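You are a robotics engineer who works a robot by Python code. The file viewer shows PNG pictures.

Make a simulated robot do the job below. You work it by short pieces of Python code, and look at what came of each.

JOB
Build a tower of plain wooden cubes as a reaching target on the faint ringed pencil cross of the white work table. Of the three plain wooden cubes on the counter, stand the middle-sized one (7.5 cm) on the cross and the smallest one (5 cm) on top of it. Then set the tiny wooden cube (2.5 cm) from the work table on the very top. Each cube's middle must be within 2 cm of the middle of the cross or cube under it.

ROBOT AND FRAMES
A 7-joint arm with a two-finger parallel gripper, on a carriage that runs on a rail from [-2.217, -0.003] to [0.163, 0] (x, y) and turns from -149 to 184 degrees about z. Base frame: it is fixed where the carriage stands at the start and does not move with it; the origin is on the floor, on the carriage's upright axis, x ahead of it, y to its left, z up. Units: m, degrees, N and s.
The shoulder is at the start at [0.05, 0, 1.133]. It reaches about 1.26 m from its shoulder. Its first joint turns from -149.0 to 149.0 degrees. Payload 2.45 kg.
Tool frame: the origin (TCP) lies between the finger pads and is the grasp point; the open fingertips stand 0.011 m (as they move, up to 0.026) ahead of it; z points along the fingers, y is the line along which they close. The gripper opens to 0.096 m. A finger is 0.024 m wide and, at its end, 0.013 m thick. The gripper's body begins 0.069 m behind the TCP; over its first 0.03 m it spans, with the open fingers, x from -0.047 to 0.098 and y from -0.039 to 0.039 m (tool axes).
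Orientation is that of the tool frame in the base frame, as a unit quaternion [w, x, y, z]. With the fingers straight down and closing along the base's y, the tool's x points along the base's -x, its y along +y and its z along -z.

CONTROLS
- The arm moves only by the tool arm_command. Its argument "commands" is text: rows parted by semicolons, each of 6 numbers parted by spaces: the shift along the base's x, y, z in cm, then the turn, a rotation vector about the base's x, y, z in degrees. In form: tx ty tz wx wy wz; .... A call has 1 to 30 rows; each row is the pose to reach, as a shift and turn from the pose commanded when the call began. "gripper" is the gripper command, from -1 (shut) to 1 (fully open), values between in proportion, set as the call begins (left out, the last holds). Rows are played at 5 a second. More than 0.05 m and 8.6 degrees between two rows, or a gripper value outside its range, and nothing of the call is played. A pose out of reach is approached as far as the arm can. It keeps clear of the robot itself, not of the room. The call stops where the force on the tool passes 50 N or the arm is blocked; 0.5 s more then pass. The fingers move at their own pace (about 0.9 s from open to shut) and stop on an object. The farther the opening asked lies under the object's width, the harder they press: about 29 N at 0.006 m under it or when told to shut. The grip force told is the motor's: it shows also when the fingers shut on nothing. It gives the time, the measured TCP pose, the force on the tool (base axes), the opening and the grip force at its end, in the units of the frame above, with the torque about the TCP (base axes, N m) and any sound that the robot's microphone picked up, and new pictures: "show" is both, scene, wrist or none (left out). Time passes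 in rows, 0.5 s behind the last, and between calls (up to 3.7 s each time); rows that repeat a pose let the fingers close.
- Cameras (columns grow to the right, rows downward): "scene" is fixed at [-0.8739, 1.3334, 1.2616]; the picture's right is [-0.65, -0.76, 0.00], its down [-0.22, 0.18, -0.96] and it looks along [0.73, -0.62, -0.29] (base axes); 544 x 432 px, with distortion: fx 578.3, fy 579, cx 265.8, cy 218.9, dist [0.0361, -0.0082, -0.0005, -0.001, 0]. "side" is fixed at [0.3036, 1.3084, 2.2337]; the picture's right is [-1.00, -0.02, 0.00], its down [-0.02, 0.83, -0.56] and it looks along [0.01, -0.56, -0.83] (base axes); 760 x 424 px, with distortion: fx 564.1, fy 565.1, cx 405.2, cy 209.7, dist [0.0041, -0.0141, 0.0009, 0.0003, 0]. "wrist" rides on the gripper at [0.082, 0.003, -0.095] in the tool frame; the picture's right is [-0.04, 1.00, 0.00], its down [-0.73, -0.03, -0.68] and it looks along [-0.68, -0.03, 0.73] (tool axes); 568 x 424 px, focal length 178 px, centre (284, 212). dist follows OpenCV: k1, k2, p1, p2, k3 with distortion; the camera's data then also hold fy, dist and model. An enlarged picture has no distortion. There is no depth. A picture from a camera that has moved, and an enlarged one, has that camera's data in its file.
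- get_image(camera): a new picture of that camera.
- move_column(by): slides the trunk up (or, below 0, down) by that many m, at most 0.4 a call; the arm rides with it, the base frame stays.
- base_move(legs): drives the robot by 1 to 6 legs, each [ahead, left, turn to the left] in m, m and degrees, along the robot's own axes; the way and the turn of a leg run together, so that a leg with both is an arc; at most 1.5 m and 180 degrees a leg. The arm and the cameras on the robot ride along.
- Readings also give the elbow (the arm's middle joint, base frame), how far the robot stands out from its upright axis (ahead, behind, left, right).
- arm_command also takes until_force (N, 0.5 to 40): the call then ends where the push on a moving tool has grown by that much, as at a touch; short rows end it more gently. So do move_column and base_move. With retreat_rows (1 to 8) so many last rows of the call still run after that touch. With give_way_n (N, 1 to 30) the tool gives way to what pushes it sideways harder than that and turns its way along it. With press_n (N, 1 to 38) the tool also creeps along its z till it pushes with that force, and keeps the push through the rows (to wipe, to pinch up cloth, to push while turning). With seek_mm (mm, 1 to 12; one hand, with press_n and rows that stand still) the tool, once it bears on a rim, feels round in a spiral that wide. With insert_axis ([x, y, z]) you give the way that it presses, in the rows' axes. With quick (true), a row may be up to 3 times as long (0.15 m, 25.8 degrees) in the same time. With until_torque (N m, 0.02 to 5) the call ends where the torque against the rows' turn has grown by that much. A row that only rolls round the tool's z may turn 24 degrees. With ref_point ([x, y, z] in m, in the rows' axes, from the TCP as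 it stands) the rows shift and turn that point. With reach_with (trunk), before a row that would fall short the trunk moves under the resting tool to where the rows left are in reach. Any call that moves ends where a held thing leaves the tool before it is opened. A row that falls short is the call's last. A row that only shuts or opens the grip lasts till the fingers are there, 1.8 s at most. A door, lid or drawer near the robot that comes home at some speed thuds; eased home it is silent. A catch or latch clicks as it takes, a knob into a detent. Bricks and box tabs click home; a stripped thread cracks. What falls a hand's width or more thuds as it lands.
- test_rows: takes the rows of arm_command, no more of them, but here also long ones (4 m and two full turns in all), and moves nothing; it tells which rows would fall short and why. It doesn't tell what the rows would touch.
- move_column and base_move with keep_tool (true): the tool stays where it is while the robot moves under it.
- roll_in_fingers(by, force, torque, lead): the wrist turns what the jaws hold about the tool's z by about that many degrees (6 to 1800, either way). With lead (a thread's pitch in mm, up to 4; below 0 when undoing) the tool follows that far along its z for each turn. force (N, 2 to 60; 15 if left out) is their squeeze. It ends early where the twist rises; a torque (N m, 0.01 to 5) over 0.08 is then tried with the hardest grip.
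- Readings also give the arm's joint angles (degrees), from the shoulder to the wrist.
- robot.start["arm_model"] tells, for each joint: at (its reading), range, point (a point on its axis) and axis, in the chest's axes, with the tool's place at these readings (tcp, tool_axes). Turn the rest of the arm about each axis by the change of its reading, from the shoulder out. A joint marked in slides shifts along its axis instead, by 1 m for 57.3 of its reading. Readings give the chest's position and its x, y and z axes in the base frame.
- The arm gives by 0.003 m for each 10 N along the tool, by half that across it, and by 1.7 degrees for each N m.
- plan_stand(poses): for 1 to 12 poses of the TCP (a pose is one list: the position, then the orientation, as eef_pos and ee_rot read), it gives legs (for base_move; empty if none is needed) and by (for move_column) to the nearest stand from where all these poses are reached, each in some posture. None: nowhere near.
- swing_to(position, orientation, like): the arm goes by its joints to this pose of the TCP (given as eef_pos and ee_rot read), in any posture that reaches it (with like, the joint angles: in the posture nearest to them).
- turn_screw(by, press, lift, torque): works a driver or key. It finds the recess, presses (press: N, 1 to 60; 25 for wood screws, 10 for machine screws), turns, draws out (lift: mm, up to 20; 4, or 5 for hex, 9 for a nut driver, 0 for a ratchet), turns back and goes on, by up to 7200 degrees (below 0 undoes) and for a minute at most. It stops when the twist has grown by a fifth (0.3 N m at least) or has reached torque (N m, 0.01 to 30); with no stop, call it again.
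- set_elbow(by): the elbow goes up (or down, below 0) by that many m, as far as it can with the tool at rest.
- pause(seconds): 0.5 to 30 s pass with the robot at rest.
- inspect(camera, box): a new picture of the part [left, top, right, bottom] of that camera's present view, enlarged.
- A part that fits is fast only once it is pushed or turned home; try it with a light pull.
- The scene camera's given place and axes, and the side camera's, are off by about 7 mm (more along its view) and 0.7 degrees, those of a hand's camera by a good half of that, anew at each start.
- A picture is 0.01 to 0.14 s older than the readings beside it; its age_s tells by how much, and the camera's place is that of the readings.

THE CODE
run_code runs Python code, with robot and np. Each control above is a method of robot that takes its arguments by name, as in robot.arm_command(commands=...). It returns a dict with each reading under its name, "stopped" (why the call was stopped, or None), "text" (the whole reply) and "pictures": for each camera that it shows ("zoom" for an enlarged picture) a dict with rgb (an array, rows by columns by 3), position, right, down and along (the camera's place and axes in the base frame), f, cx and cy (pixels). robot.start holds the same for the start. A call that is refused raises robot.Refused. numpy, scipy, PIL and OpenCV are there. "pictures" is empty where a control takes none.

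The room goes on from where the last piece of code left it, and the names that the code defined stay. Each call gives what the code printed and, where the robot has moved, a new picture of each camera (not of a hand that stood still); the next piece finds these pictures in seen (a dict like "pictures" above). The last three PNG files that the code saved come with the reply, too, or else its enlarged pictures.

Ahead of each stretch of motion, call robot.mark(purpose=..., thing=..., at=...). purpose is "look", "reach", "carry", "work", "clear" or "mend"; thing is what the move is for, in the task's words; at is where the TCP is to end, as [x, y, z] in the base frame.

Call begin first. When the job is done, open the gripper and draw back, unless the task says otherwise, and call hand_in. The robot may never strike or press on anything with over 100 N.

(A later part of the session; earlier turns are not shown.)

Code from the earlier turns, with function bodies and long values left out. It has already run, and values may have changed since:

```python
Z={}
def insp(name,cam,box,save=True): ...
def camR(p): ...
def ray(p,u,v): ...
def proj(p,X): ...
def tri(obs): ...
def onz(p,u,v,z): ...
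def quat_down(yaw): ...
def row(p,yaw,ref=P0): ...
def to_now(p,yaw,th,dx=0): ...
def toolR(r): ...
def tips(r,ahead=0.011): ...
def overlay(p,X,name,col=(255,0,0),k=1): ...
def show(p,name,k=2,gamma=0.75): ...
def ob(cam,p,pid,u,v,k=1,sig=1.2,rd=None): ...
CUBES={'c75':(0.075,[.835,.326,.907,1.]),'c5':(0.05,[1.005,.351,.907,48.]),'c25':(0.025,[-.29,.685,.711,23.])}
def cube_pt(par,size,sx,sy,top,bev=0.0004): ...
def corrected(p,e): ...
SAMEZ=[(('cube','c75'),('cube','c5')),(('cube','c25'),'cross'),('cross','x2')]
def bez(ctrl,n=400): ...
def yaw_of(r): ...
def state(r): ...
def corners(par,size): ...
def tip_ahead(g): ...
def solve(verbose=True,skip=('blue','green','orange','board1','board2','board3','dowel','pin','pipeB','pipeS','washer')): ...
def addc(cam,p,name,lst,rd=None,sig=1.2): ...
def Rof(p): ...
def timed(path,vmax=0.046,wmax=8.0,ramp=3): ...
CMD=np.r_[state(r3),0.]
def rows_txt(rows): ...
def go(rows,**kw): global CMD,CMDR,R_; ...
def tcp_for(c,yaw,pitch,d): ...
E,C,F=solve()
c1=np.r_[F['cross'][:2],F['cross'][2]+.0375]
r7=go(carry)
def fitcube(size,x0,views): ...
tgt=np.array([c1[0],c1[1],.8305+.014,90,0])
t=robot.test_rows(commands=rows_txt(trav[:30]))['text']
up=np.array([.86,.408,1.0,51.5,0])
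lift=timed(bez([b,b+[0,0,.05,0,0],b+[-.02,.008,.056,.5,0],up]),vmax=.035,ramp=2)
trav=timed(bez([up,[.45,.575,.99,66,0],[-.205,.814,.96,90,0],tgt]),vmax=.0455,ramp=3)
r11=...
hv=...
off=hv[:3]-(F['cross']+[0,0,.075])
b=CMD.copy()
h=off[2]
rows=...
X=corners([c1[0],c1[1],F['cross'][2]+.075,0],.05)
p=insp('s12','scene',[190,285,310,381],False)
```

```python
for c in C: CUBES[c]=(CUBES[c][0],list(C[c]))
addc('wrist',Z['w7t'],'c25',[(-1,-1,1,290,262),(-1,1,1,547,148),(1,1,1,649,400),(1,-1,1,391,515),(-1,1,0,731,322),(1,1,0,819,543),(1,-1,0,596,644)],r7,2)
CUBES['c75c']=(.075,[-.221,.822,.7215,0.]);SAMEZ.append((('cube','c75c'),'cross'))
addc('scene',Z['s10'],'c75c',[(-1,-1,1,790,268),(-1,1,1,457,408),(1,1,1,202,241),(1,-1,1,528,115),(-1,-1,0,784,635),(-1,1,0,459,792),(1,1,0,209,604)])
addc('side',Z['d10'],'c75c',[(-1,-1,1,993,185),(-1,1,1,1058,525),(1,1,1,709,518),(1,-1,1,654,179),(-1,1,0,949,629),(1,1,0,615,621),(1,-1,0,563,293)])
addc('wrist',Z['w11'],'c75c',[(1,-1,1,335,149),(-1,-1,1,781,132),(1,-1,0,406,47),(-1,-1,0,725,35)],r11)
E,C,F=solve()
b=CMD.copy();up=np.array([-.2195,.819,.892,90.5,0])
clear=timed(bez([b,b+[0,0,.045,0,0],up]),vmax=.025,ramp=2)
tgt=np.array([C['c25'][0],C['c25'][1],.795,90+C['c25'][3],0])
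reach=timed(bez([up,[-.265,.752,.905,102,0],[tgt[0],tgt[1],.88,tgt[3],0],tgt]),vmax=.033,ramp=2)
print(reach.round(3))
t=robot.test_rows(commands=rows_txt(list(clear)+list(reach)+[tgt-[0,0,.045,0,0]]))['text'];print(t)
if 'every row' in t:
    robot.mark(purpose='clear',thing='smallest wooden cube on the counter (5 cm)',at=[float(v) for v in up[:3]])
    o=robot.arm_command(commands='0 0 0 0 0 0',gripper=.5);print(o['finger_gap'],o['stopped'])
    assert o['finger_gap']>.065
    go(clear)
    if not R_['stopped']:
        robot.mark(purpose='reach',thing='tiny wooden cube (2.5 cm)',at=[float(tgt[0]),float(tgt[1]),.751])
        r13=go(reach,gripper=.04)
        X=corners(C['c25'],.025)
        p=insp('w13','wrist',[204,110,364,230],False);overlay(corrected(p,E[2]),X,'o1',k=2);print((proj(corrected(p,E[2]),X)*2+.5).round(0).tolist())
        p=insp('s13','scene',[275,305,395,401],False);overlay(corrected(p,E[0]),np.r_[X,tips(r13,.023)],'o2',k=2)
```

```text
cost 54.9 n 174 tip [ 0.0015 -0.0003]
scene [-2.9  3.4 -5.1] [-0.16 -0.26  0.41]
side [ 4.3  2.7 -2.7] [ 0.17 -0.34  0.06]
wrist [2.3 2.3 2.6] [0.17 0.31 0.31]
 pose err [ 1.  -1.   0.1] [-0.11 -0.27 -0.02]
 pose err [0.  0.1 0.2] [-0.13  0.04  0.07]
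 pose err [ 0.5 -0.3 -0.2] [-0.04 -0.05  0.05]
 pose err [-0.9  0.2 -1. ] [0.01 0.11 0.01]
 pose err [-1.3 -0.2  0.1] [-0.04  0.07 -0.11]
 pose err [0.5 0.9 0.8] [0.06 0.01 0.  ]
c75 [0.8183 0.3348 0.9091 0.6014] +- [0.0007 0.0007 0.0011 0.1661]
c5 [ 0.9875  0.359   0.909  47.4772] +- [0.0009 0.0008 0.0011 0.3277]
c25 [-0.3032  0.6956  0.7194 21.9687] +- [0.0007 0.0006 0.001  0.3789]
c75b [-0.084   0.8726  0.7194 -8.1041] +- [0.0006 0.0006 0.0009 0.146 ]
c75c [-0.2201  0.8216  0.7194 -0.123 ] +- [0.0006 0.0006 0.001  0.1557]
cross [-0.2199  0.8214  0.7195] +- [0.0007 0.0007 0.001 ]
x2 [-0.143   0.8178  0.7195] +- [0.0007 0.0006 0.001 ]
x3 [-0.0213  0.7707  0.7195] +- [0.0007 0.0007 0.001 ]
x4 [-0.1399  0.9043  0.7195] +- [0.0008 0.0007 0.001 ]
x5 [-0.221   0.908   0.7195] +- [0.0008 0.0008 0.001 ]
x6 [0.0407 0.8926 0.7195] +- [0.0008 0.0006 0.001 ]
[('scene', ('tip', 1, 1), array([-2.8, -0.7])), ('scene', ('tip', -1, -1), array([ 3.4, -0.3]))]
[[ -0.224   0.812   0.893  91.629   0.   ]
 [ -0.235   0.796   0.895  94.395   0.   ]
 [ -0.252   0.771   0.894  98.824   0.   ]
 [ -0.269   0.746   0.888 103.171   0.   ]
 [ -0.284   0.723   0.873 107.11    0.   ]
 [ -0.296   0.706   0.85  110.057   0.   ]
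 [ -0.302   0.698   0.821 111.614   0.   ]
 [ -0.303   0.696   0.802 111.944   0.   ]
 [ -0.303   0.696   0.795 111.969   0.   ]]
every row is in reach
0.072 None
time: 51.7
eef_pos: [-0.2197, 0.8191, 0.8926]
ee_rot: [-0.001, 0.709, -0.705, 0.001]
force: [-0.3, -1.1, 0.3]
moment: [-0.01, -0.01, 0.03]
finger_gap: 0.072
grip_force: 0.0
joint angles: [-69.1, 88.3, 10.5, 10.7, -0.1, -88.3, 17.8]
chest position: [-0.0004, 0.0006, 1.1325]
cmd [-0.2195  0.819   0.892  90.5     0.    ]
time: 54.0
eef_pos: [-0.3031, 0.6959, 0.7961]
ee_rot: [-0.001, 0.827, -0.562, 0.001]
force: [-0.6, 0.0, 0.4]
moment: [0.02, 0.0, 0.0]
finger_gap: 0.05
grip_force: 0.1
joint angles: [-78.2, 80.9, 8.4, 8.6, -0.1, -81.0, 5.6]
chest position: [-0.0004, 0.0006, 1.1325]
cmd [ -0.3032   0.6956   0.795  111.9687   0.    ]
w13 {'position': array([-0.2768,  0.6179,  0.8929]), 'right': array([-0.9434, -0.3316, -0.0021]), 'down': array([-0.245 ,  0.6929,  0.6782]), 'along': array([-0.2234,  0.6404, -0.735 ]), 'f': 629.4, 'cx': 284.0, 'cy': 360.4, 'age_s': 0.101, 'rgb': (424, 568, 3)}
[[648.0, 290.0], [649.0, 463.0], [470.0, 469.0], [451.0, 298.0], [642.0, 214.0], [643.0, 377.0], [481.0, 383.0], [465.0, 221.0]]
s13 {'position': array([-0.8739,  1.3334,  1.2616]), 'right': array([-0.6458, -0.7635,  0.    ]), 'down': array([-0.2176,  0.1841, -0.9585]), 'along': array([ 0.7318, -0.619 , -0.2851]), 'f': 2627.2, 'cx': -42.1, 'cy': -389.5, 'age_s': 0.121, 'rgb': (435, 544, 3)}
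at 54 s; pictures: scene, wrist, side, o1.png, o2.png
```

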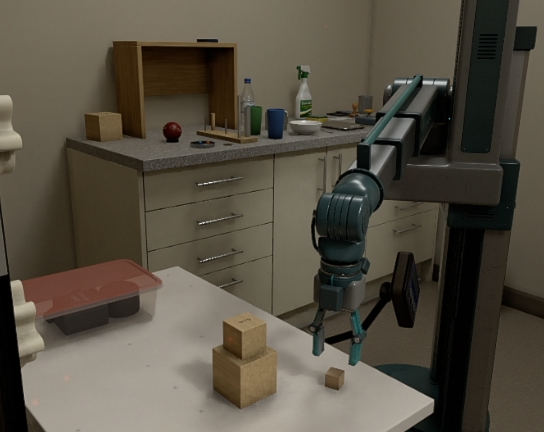

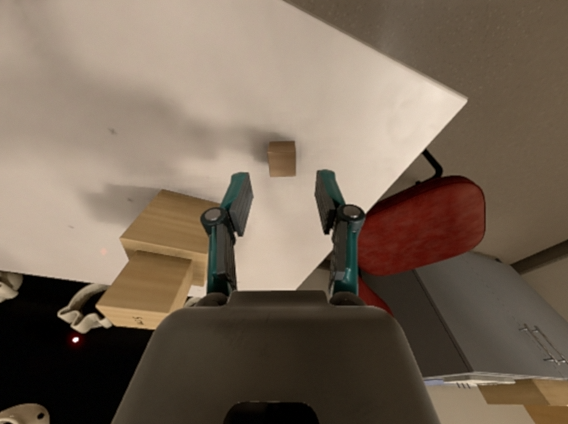

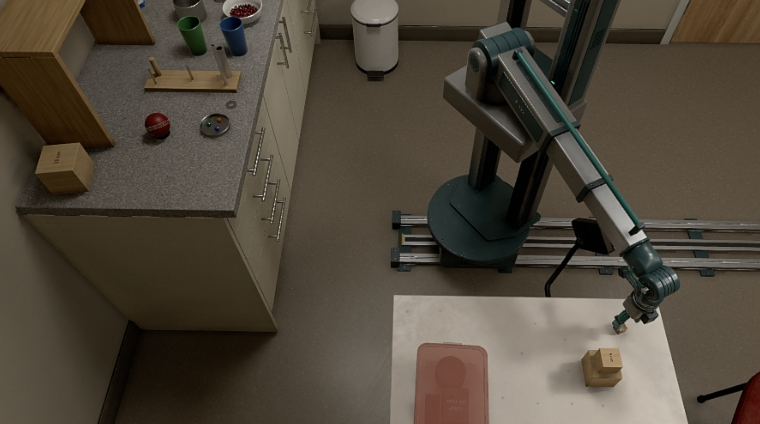

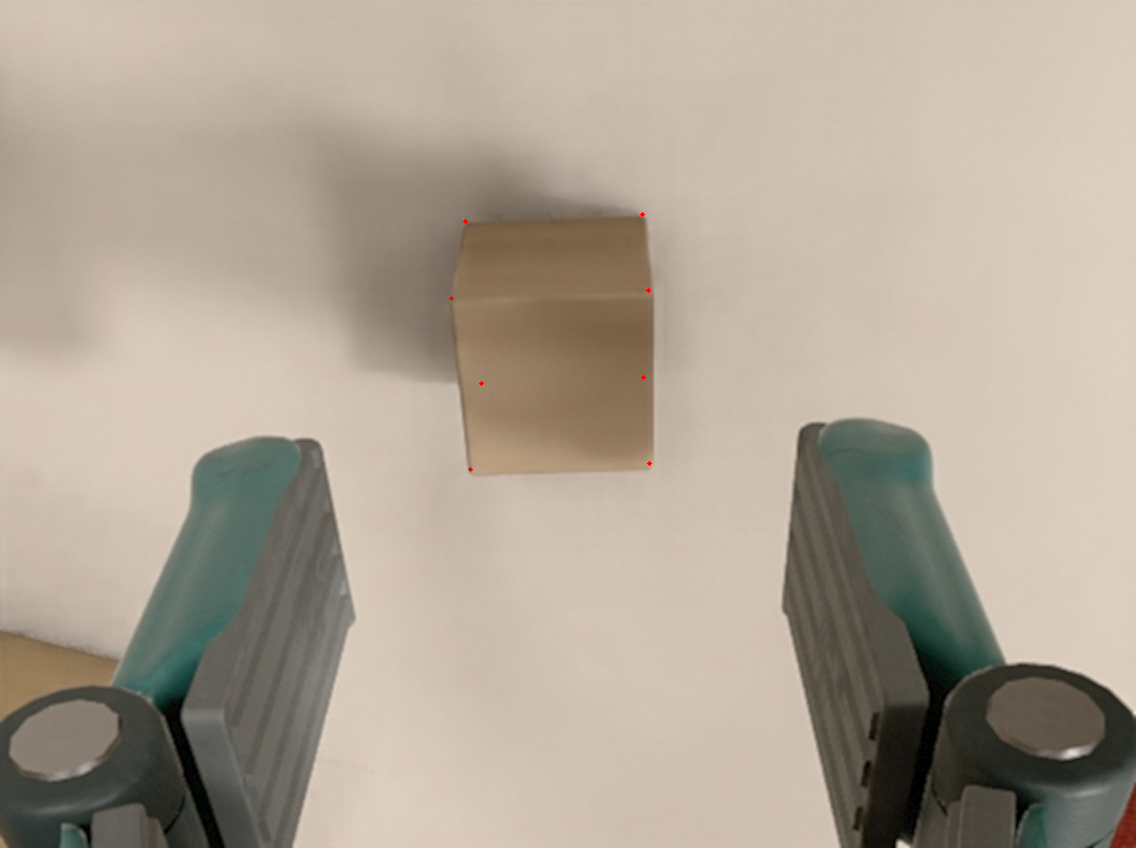

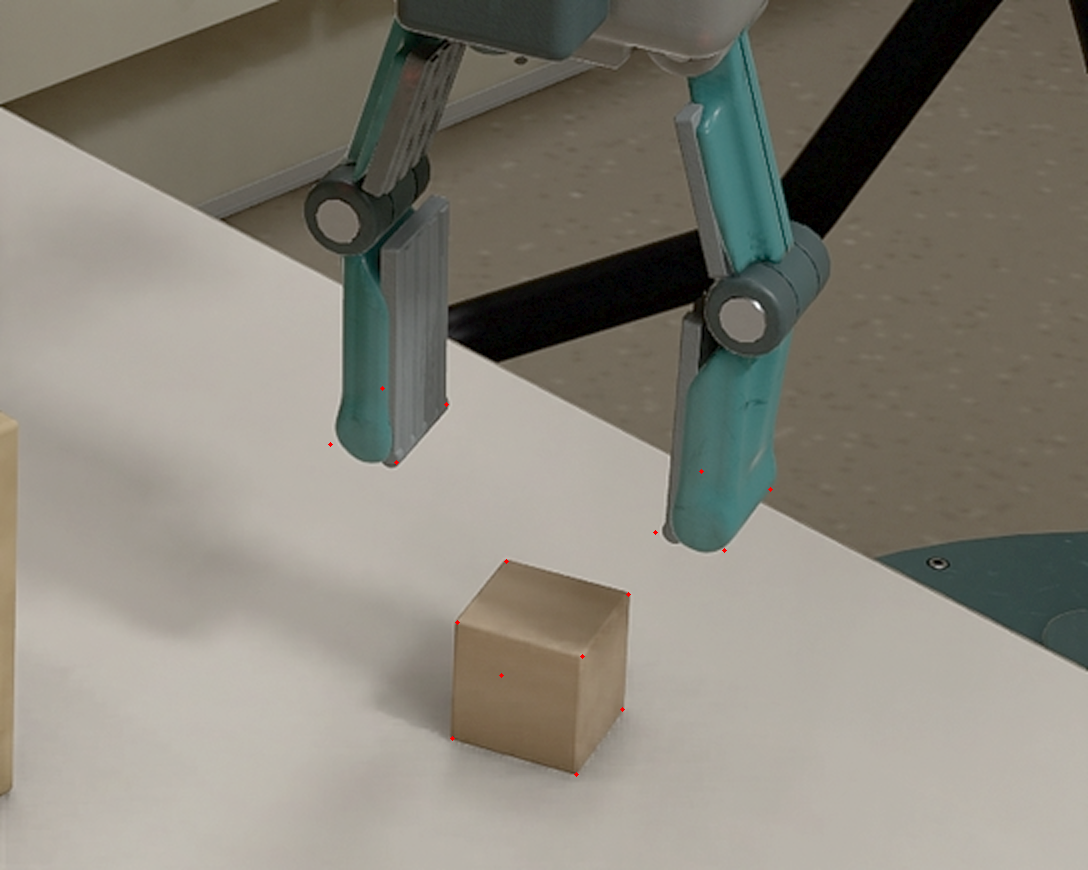

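```python
tgt=CMD.copy();tgt[:3]=[-.3032,.6958,.7502]
go(timed(bez([CMD,tgt]),vmax=.017,ramp=2))
if not R_['stopped'] and np.linalg.norm(R_['force'])<3:
    rg4=go([CMD.copy()],gripper=-1)
    p=insp('w14','wrist',[204,110,364,230],False);show(p,'o1')
    X=np.r_[corners([C['c75c'][0],C['c75c'][1],C['c75c'][2]+.075,0],.05),corners(C['c25'],.025)]
    p=insp('s14','scene',[200,285,370,421],False);overlay(corrected(p,E[0]),X,'o2',k=2)
    p=insp('d14','side',[545,325,670,395],False);overlay(corrected(p,E[1]),X,'o3',k=2)
```

```text
time: 55.5
eef_pos: [-0.3037, 0.6958, 0.7512]
ee_rot: [0.0, 0.827, -0.562, 0.001]
force: [0.5, 0.3, 0.6]
moment: [0.01, 0.0, -0.01]
finger_gap: 0.05
grip_force: 0.1
joint angles: [-78.2, 77.6, 8.7, 8.8, -0.1, -77.7, 5.7]
chest position: [-0.0004, 0.0006, 1.1325]
cmd [ -0.3032   0.6958   0.7502 111.9687   0.    ]
time: 56.2
eef_pos: [-0.3037, 0.6957, 0.751]
ee_rot: [0.0, 0.827, -0.562, 0.001]
force: [0.2, 0.5, 0.0]
mean force: [-0.22, 0.14, -0.08]
moment: [-0.01, -0.03, -0.02]
finger_gap: 0.0247
grip_force: 29.1
joint angles: [-78.2, 77.6, 8.7, 8.8, -0.1, -77.7, 5.7]
chest position: [-0.0004, 0.0006, 1.1325]
cmd [ -0.3032   0.6958   0.7502 111.9687   0.    ]
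w14 {'position': array([-0.2773,  0.619 ,  0.8468]), 'right': array([-0.9441, -0.3297, -0.0003]), 'down': array([-0.2424,  0.6935,  0.6784]), 'along': array([-0.2235,  0.6406, -0.7346]), 'f': 629.4, 'cx': 284.0, 'cy': 360.4, 'age_s': 0.111, 'rgb': (424, 568, 3)}
s14 {'position': array([-0.8739,  1.3334,  1.2616]), 'right': array([-0.6458, -0.7635,  0.    ]), 'down': array([-0.2176,  0.1841, -0.9585]), 'along': array([ 0.7318, -0.619 , -0.2851]), 'f': 1852.2, 'cx': 210.4, 'cy': -210.1, 'age_s': 0.097, 'rgb': (435, 544, 3)}
d14 {'position': array([0.3036, 1.3084, 2.2337]), 'right': array([-0.9998, -0.02  ,  0.    ]), 'down': array([-0.0166,  0.8303, -0.5571]), 'along': array([ 0.0111, -0.557 , -0.8304]), 'f': 3403.9, 'cx': -839.4, 'cy': -693.1, 'age_s': 0.128, 'rgb': (422, 760, 3)}
at 56 s; pictures: scene, wrist, side, o1.png, o2.png, o3.png
```

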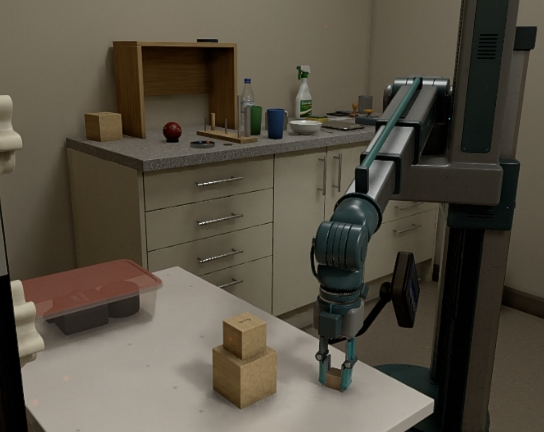

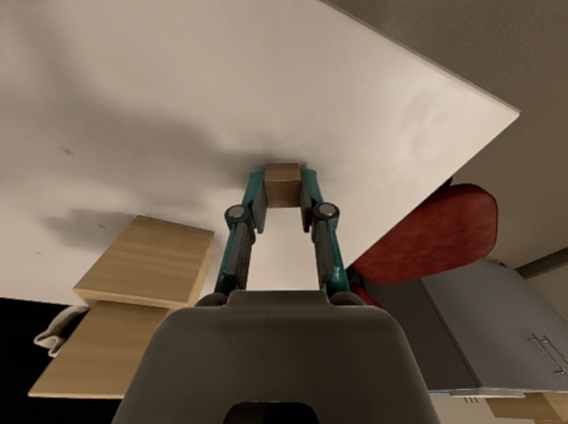

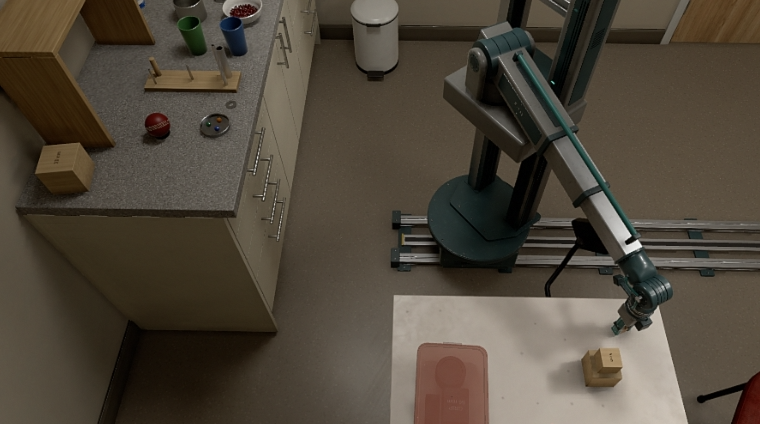

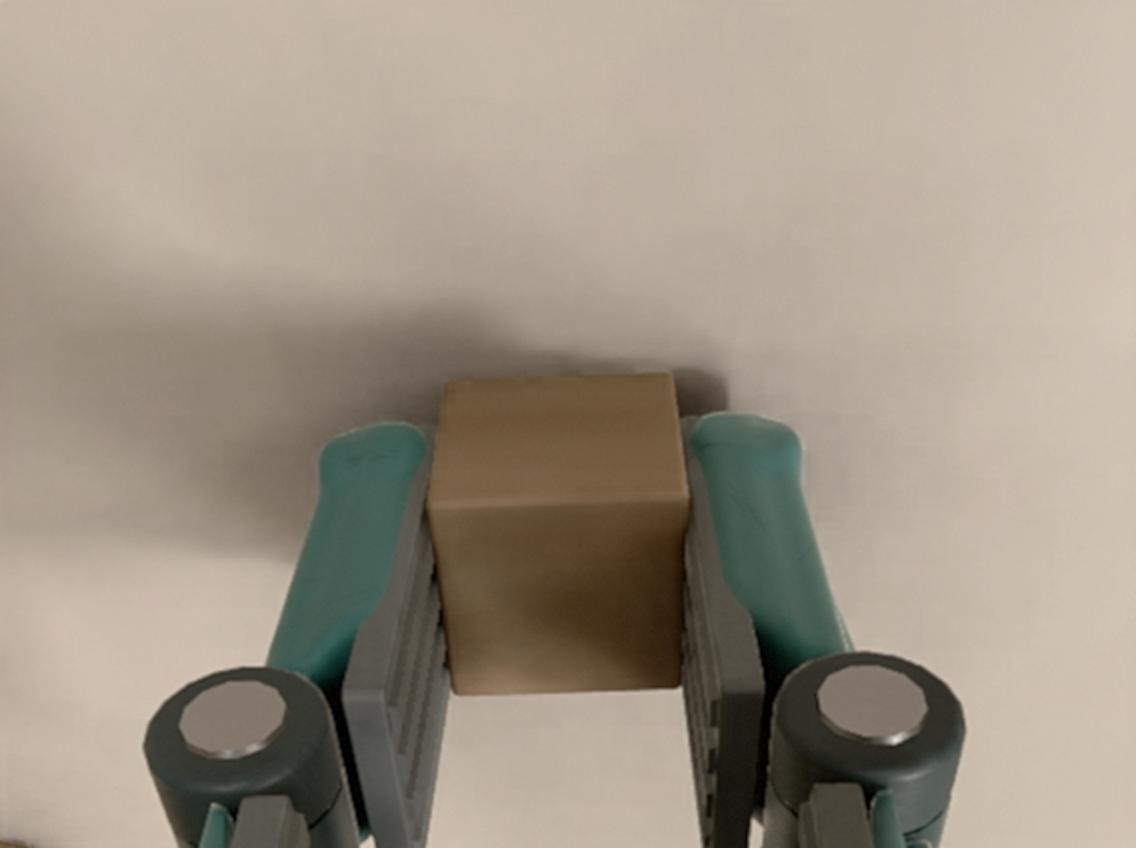

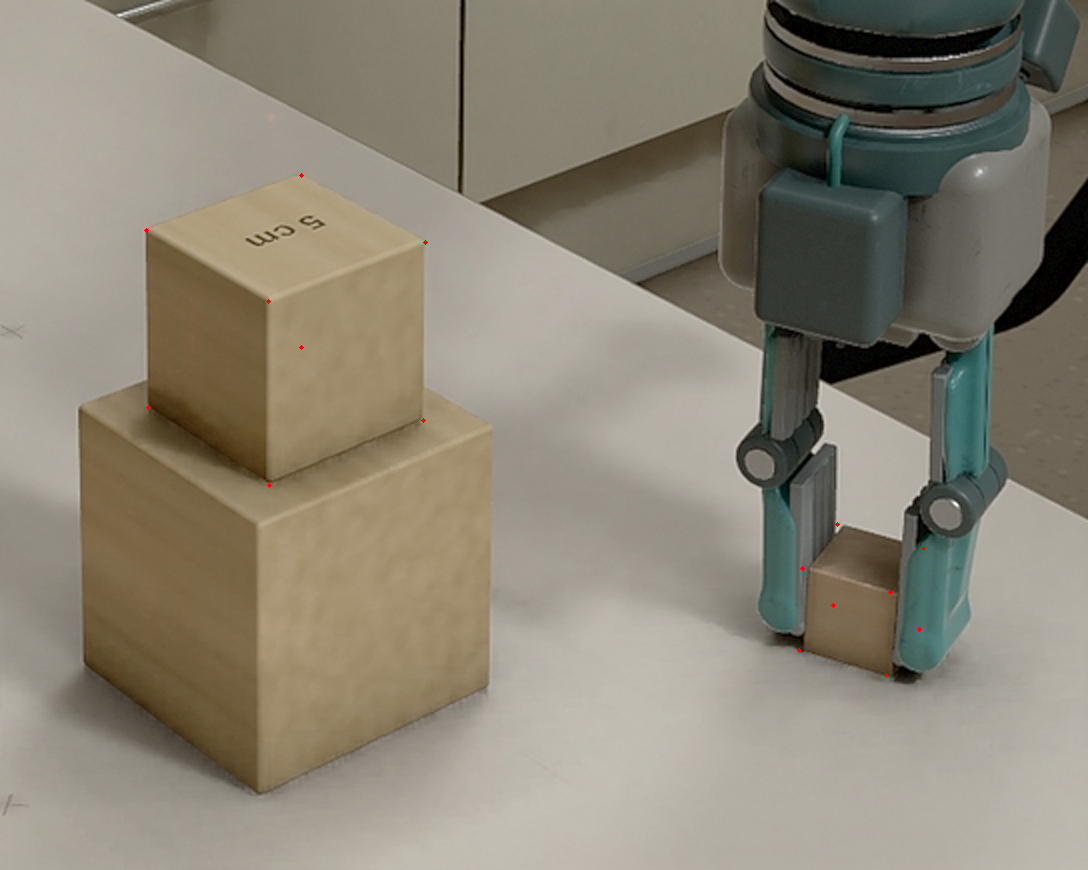

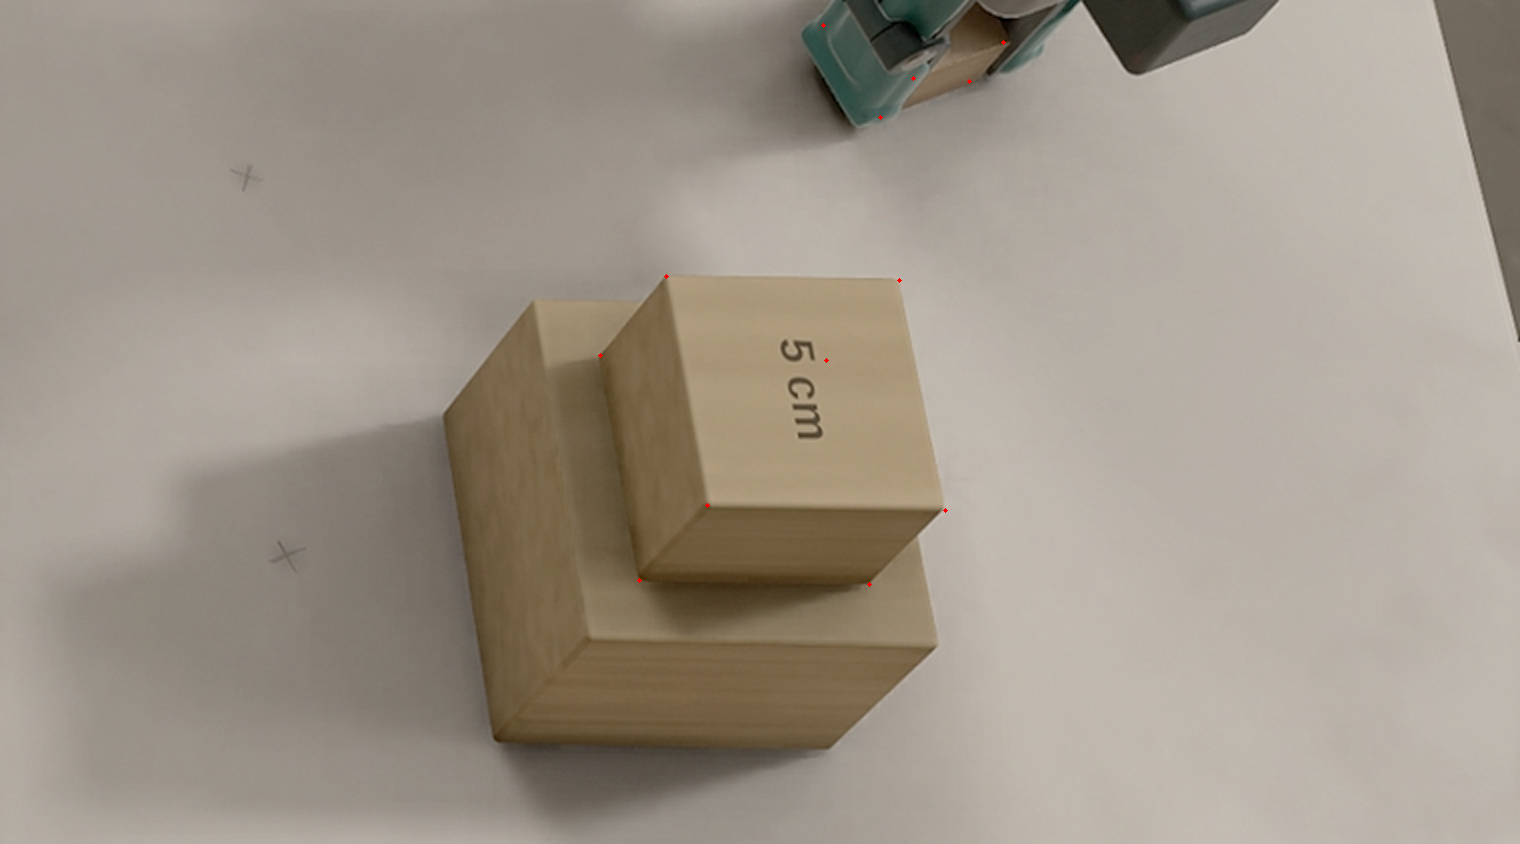

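```python
b=CMD.copy();tgt=np.array([-.2183,.8215,.8752+.011,90,0])
rows=timed(bez([b,b+[0,0,.14,0,0],[b[0]+.005,b[1]+.008,.93,104,0],[tgt[0]-.003,tgt[1]-.004,.935,90,0],tgt]),vmax=.03,ramp=3)
print(rows.round(3))
d=np.abs(rows[:,:2]-tgt[:2]).max(1);assert (rows[d<.06,2]>.885).all()
robot.mark(purpose='carry',thing='tiny wooden cube (2.5 cm)',at=[-.2183,.8215,.8752])
r15=go(rows)
X=corners([C['c75c'][0],C['c75c'][1],C['c75c'][2]+.125+.011,0],.025)
p=insp('w15','wrist',[204,110,364,230],False);overlay(corrected(p,E[2]),np.r_[X,corners([C['c75c'][0],C['c75c'][1],C['c75c'][2]+.075,0],.05)],'o1',k=2)
p=insp('s15','scene',[200,272,290,344],False);overlay(corrected(p,E[0]),X,'o2',k=2);print((proj(corrected(p,E[0]),X)*2+.5).round(0).tolist())
p=insp('d15','side',[545,325,670,395],False);overlay(corrected(p,E[1]),X,'o3',k=2);print((proj(corrected(p,E[1]),X)*2+.5).round(0).tolist())
```

```text
[[ -0.303   0.696   0.756 111.964   0.   ]
 [ -0.303   0.696   0.77  111.907   0.   ]
 [ -0.303   0.696   0.791 111.665   0.   ]
 [ -0.302   0.698   0.821 110.936   0.   ]
 [ -0.299   0.702   0.851 109.547   0.   ]
 [ -0.293   0.712   0.878 107.201   0.   ]
 [ -0.282   0.728   0.901 103.787   0.   ]
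 [ -0.267   0.75    0.913  99.853   0.   ]
 [ -0.25    0.775   0.917  96.039   0.   ]
 [ -0.234   0.799   0.912  92.644   0.   ]
 [ -0.223   0.815   0.902  90.704   0.   ]
 [ -0.219   0.821   0.891  90.056   0.   ]
 [ -0.218   0.822   0.886  90.      0.   ]]
time: 59.3
eef_pos: [-0.218, 0.8236, 0.887]
ee_rot: [0.002, -0.707, 0.707, 0.0]
force: [-0.2, -0.3, -0.9]
moment: [0.0, 0.0, 0.0]
finger_gap: 0.0247
grip_force: 28.3
joint angles: [-68.9, 88.0, 10.6, 10.7, -0.1, -87.9, 18.1]
chest position: [-0.0004, 0.0006, 1.1325]
cmd [-0.2183  0.8215  0.8862 90.      0.    ]
w15 {'position': array([-0.2223,  0.7402,  0.9831]), 'right': array([-0.9991,  0.0413, -0.0013]), 'down': array([0.0293, 0.7322, 0.6804]), 'along': array([ 0.0291,  0.6798, -0.7328]), 'f': 629.4, 'cx': 284.0, 'cy': 360.4, 'age_s': 0.101, 'rgb': (424, 568, 3)}
s15 {'position': array([-0.8739,  1.3334,  1.2616]), 'right': array([-0.6458, -0.7635,  0.    ]), 'down': array([-0.2176,  0.1841, -0.9585]), 'along': array([ 0.7318, -0.619 , -0.2851]), 'f': 3498.9, 'cx': 397.5, 'cy': -320.3, 'age_s': 0.121, 'rgb': (435, 544, 3)}
[[668.0, 352.0], [521.0, 402.0], [406.0, 341.0], [552.0, 292.0], [668.0, 522.0], [522.0, 575.0], [408.0, 511.0], [552.0, 460.0]]
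d15 {'position': array([0.3036, 1.3084, 2.2337]), 'right': array([-0.9998, -0.02  ,  0.    ]), 'down': array([-0.0166,  0.8303, -0.5571]), 'along': array([ 0.0111, -0.557 , -0.8304]), 'f': 3403.9, 'cx': -839.4, 'cy': -693.1, 'age_s': 0.119, 'rgb': (422, 760, 3)}
[[906.0, 277.0], [929.0, 391.0], [810.0, 389.0], [788.0, 274.0], [869.0, 317.0], [891.0, 431.0], [774.0, 428.0], [753.0, 315.0]]
at 59 s; pictures: scene, wrist, side, o1.png, o2.png, o3.png
```

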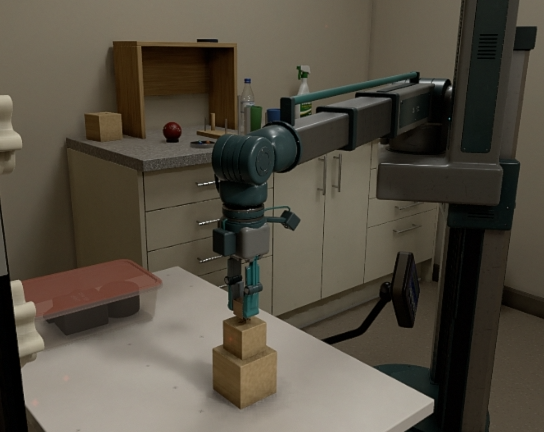

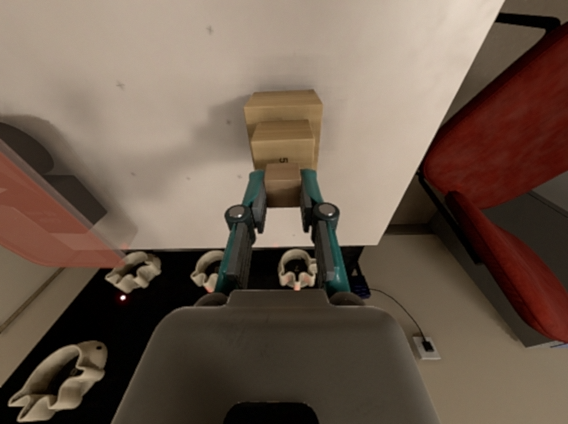

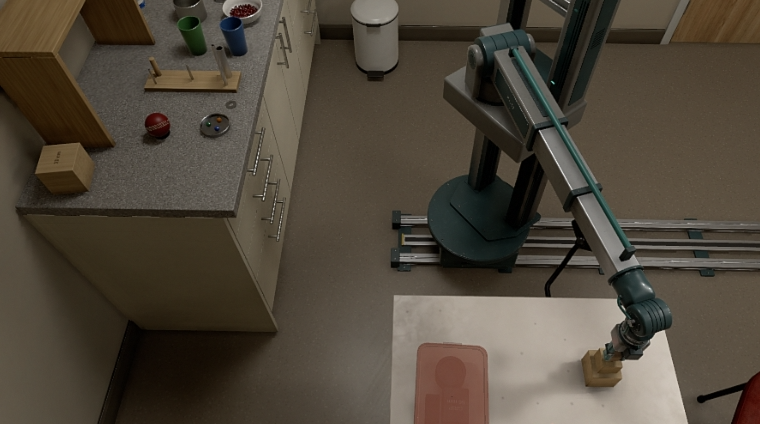

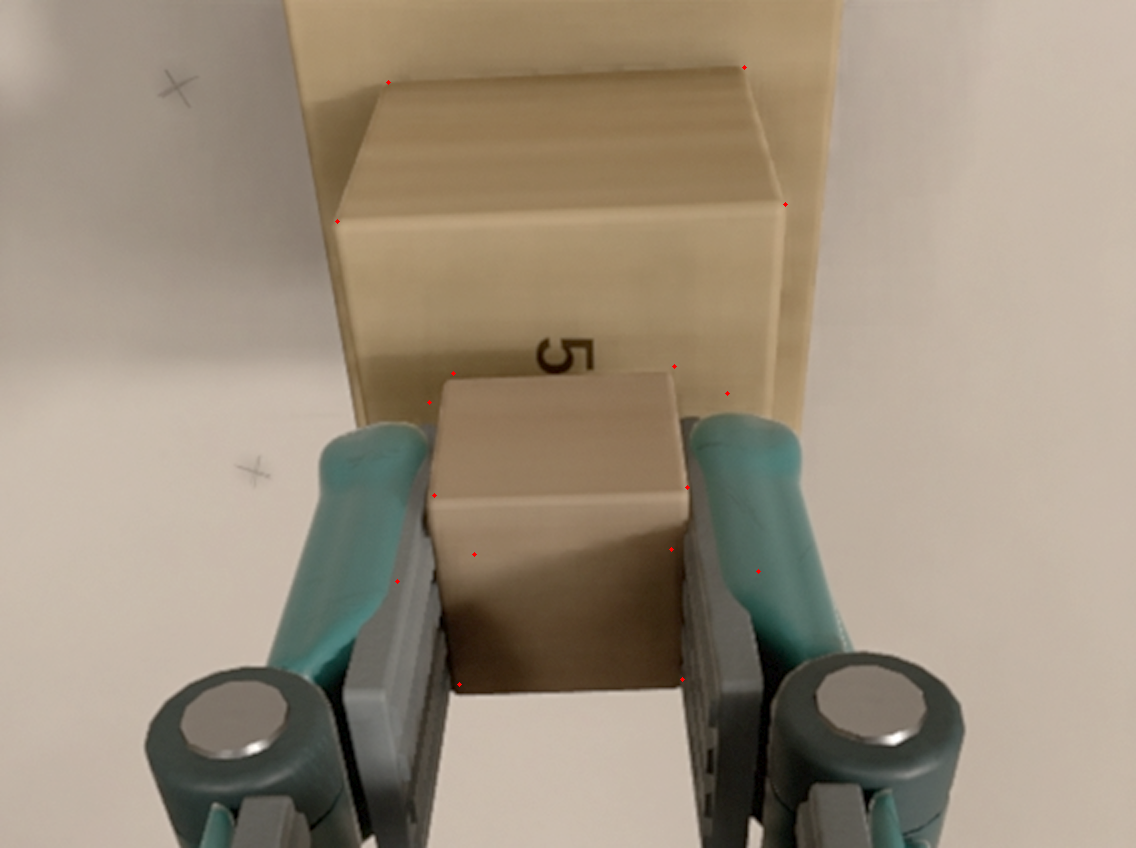

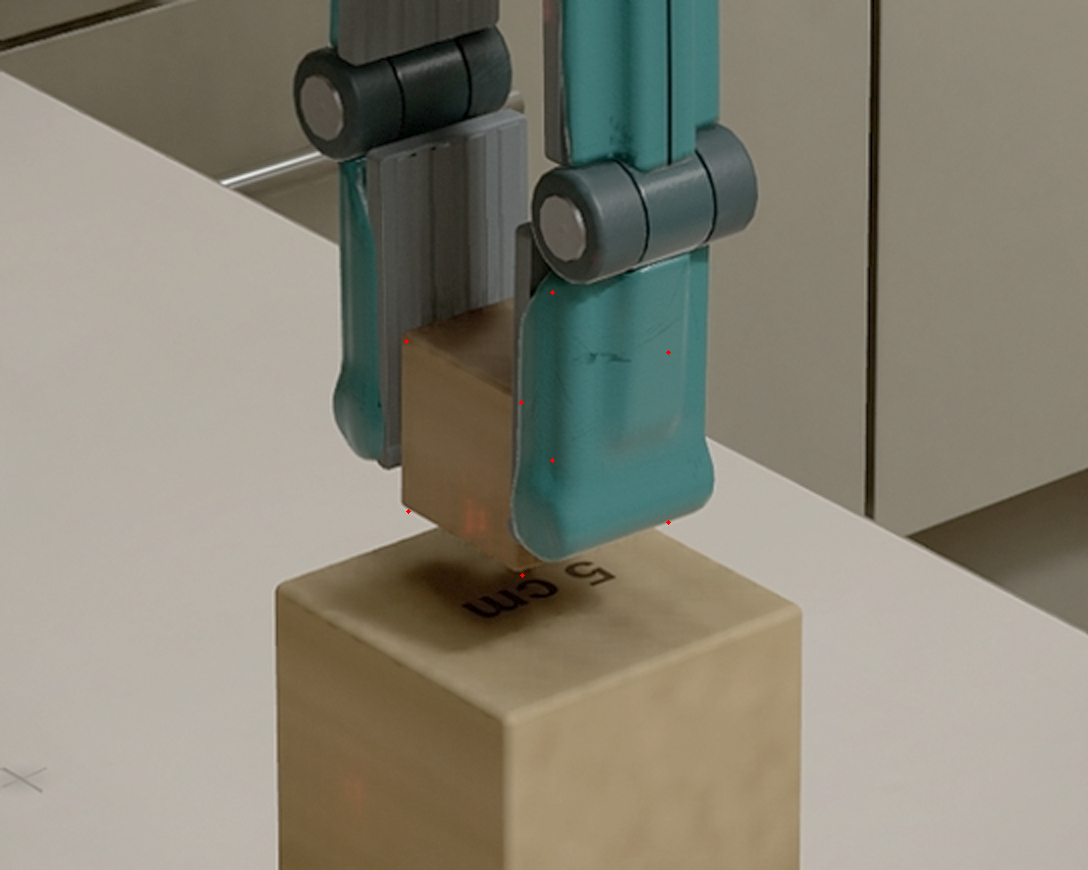

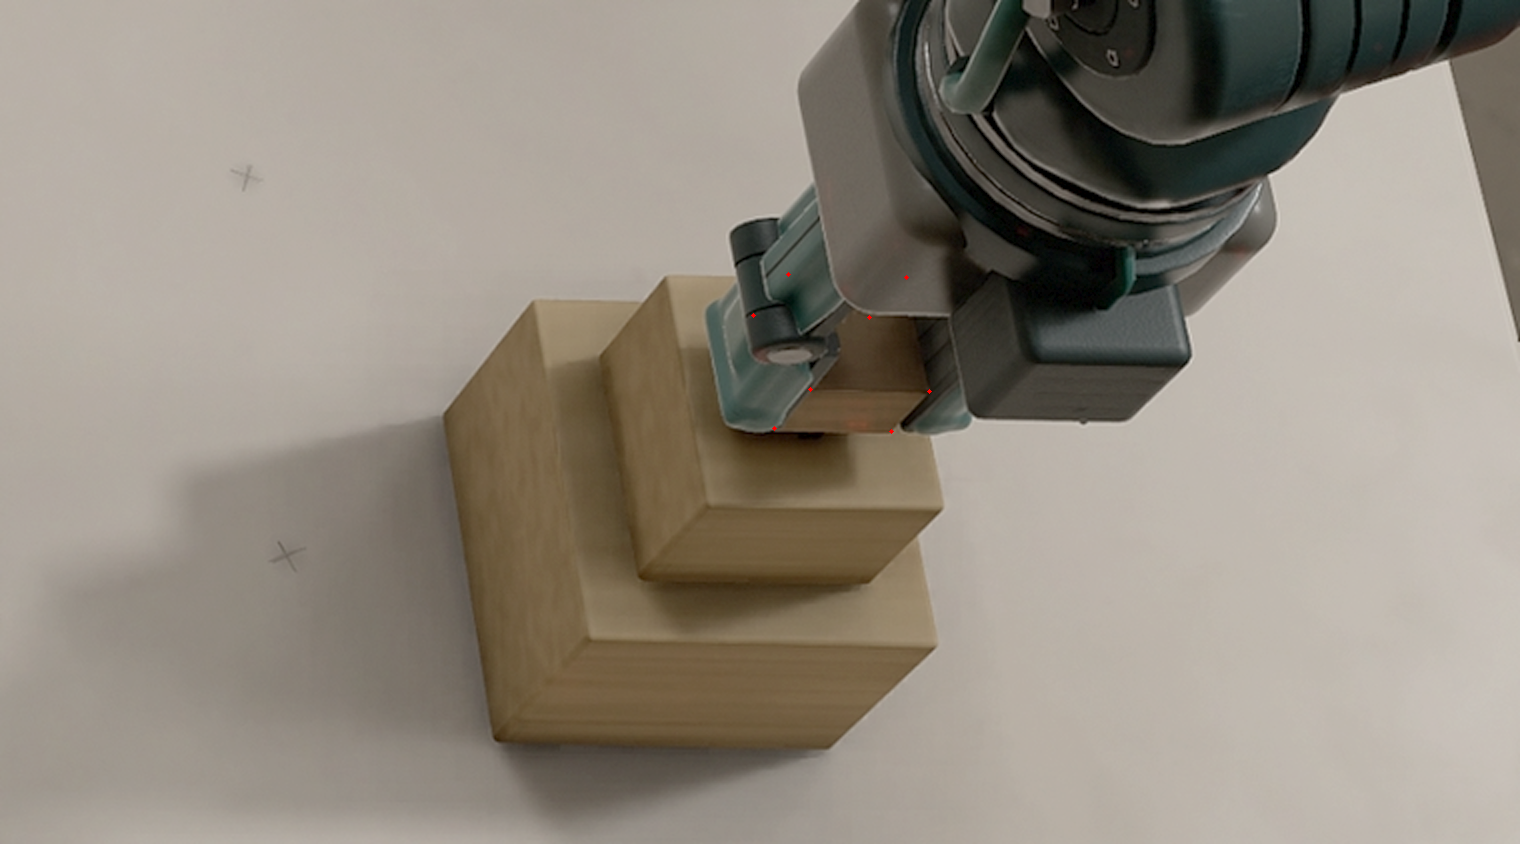

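```python
b=CMD.copy();h=.0117
rows=[b+[0,0,-z,0,0] for z in(.003,.0065,h-.0028,h-.001,h+.0005,h+.0017,h+.0028,h+.004,h+.005)]
r16=go(rows,until_force=2.5)
drop=r15['eef_pos'][2]-r16['eef_pos'][2];print('went down',drop)
if r16['stopped'] and 'force' in r16['stopped'] and .0095<drop<.0145:
    b=CMD.copy();up=np.array([-.205,.780,1.0,90,0])
    robot.mark(purpose='clear',thing='tiny wooden cube (2.5 cm)',at=[float(v) for v in up[:3]])
    o=robot.arm_command(commands='0 0 0 0 0 0',gripper=.1);print(o['finger_gap'],o['stopped'])
    assert o['finger_gap']>.045
    r17=go(timed(bez([b,b+[0,0,.085,0,0],up]),vmax=.03,ramp=2),gripper=1)
    p=insp('s17','scene',[165,285,325,413],False);show(p,'o2')
    p=insp('d17','side',[545,325,670,395],False);show(p,'o3')
```

```text
time: 61.2
eef_pos: [-0.218, 0.8216, 0.8773]
ee_rot: [0.002, -0.707, 0.707, 0.0]
force: [0.3, -0.5, 0.8]
moment: [0.03, 0.0, -0.01]
finger_gap: 0.0247
grip_force: 29.4
joint angles: [-69.0, 87.3, 10.6, 10.7, -0.1, -87.1, 18.2]
chest position: [-0.0004, 0.0006, 1.1324]
stopped in row 7: the force on the tool changed by as much as was asked; the commanded pose now lies on the row's line, as far along as the tool got
cmd [-0.218   0.8216  0.8773 90.      0.    ]
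went down 0.009700000000000042
0.0529 None
time: 63.8
eef_pos: [-0.2064, 0.782, 0.9988]
ee_rot: [-0.003, -0.706, 0.708, 0.001]
force: [-0.3, -0.2, 0.7]
moment: [0.01, -0.02, -0.01]
finger_gap: 0.0959
grip_force: 0.1
joint angles: [-68.8, 96.0, 9.5, 9.6, 0.3, -96.0, 18.1]
chest position: [-0.0004, 0.0007, 1.1325]
cmd [-0.205  0.78   1.    90.     0.   ]
s17 {'position': array([-0.8739,  1.3334,  1.2616]), 'right': array([-0.6458, -0.7635,  0.    ]), 'down': array([-0.2176,  0.1841, -0.9585]), 'along': array([ 0.7318, -0.619 , -0.2851]), 'f': 1968.7, 'cx': 342.5, 'cy': -223.4, 'age_s': 0.108, 'rgb': (435, 544, 3)}
d17 {'position': array([0.3036, 1.3084, 2.2337]), 'right': array([-0.9998, -0.02  ,  0.    ]), 'down': array([-0.0166,  0.8303, -0.5571]), 'along': array([ 0.0111, -0.557 , -0.8304]), 'f': 3403.9, 'cx': -839.4, 'cy': -693.1, 'age_s': 0.105, 'rgb': (422, 760, 3)}
at 64 s; pictures: scene, wrist, side, o2.png, o3.png
```

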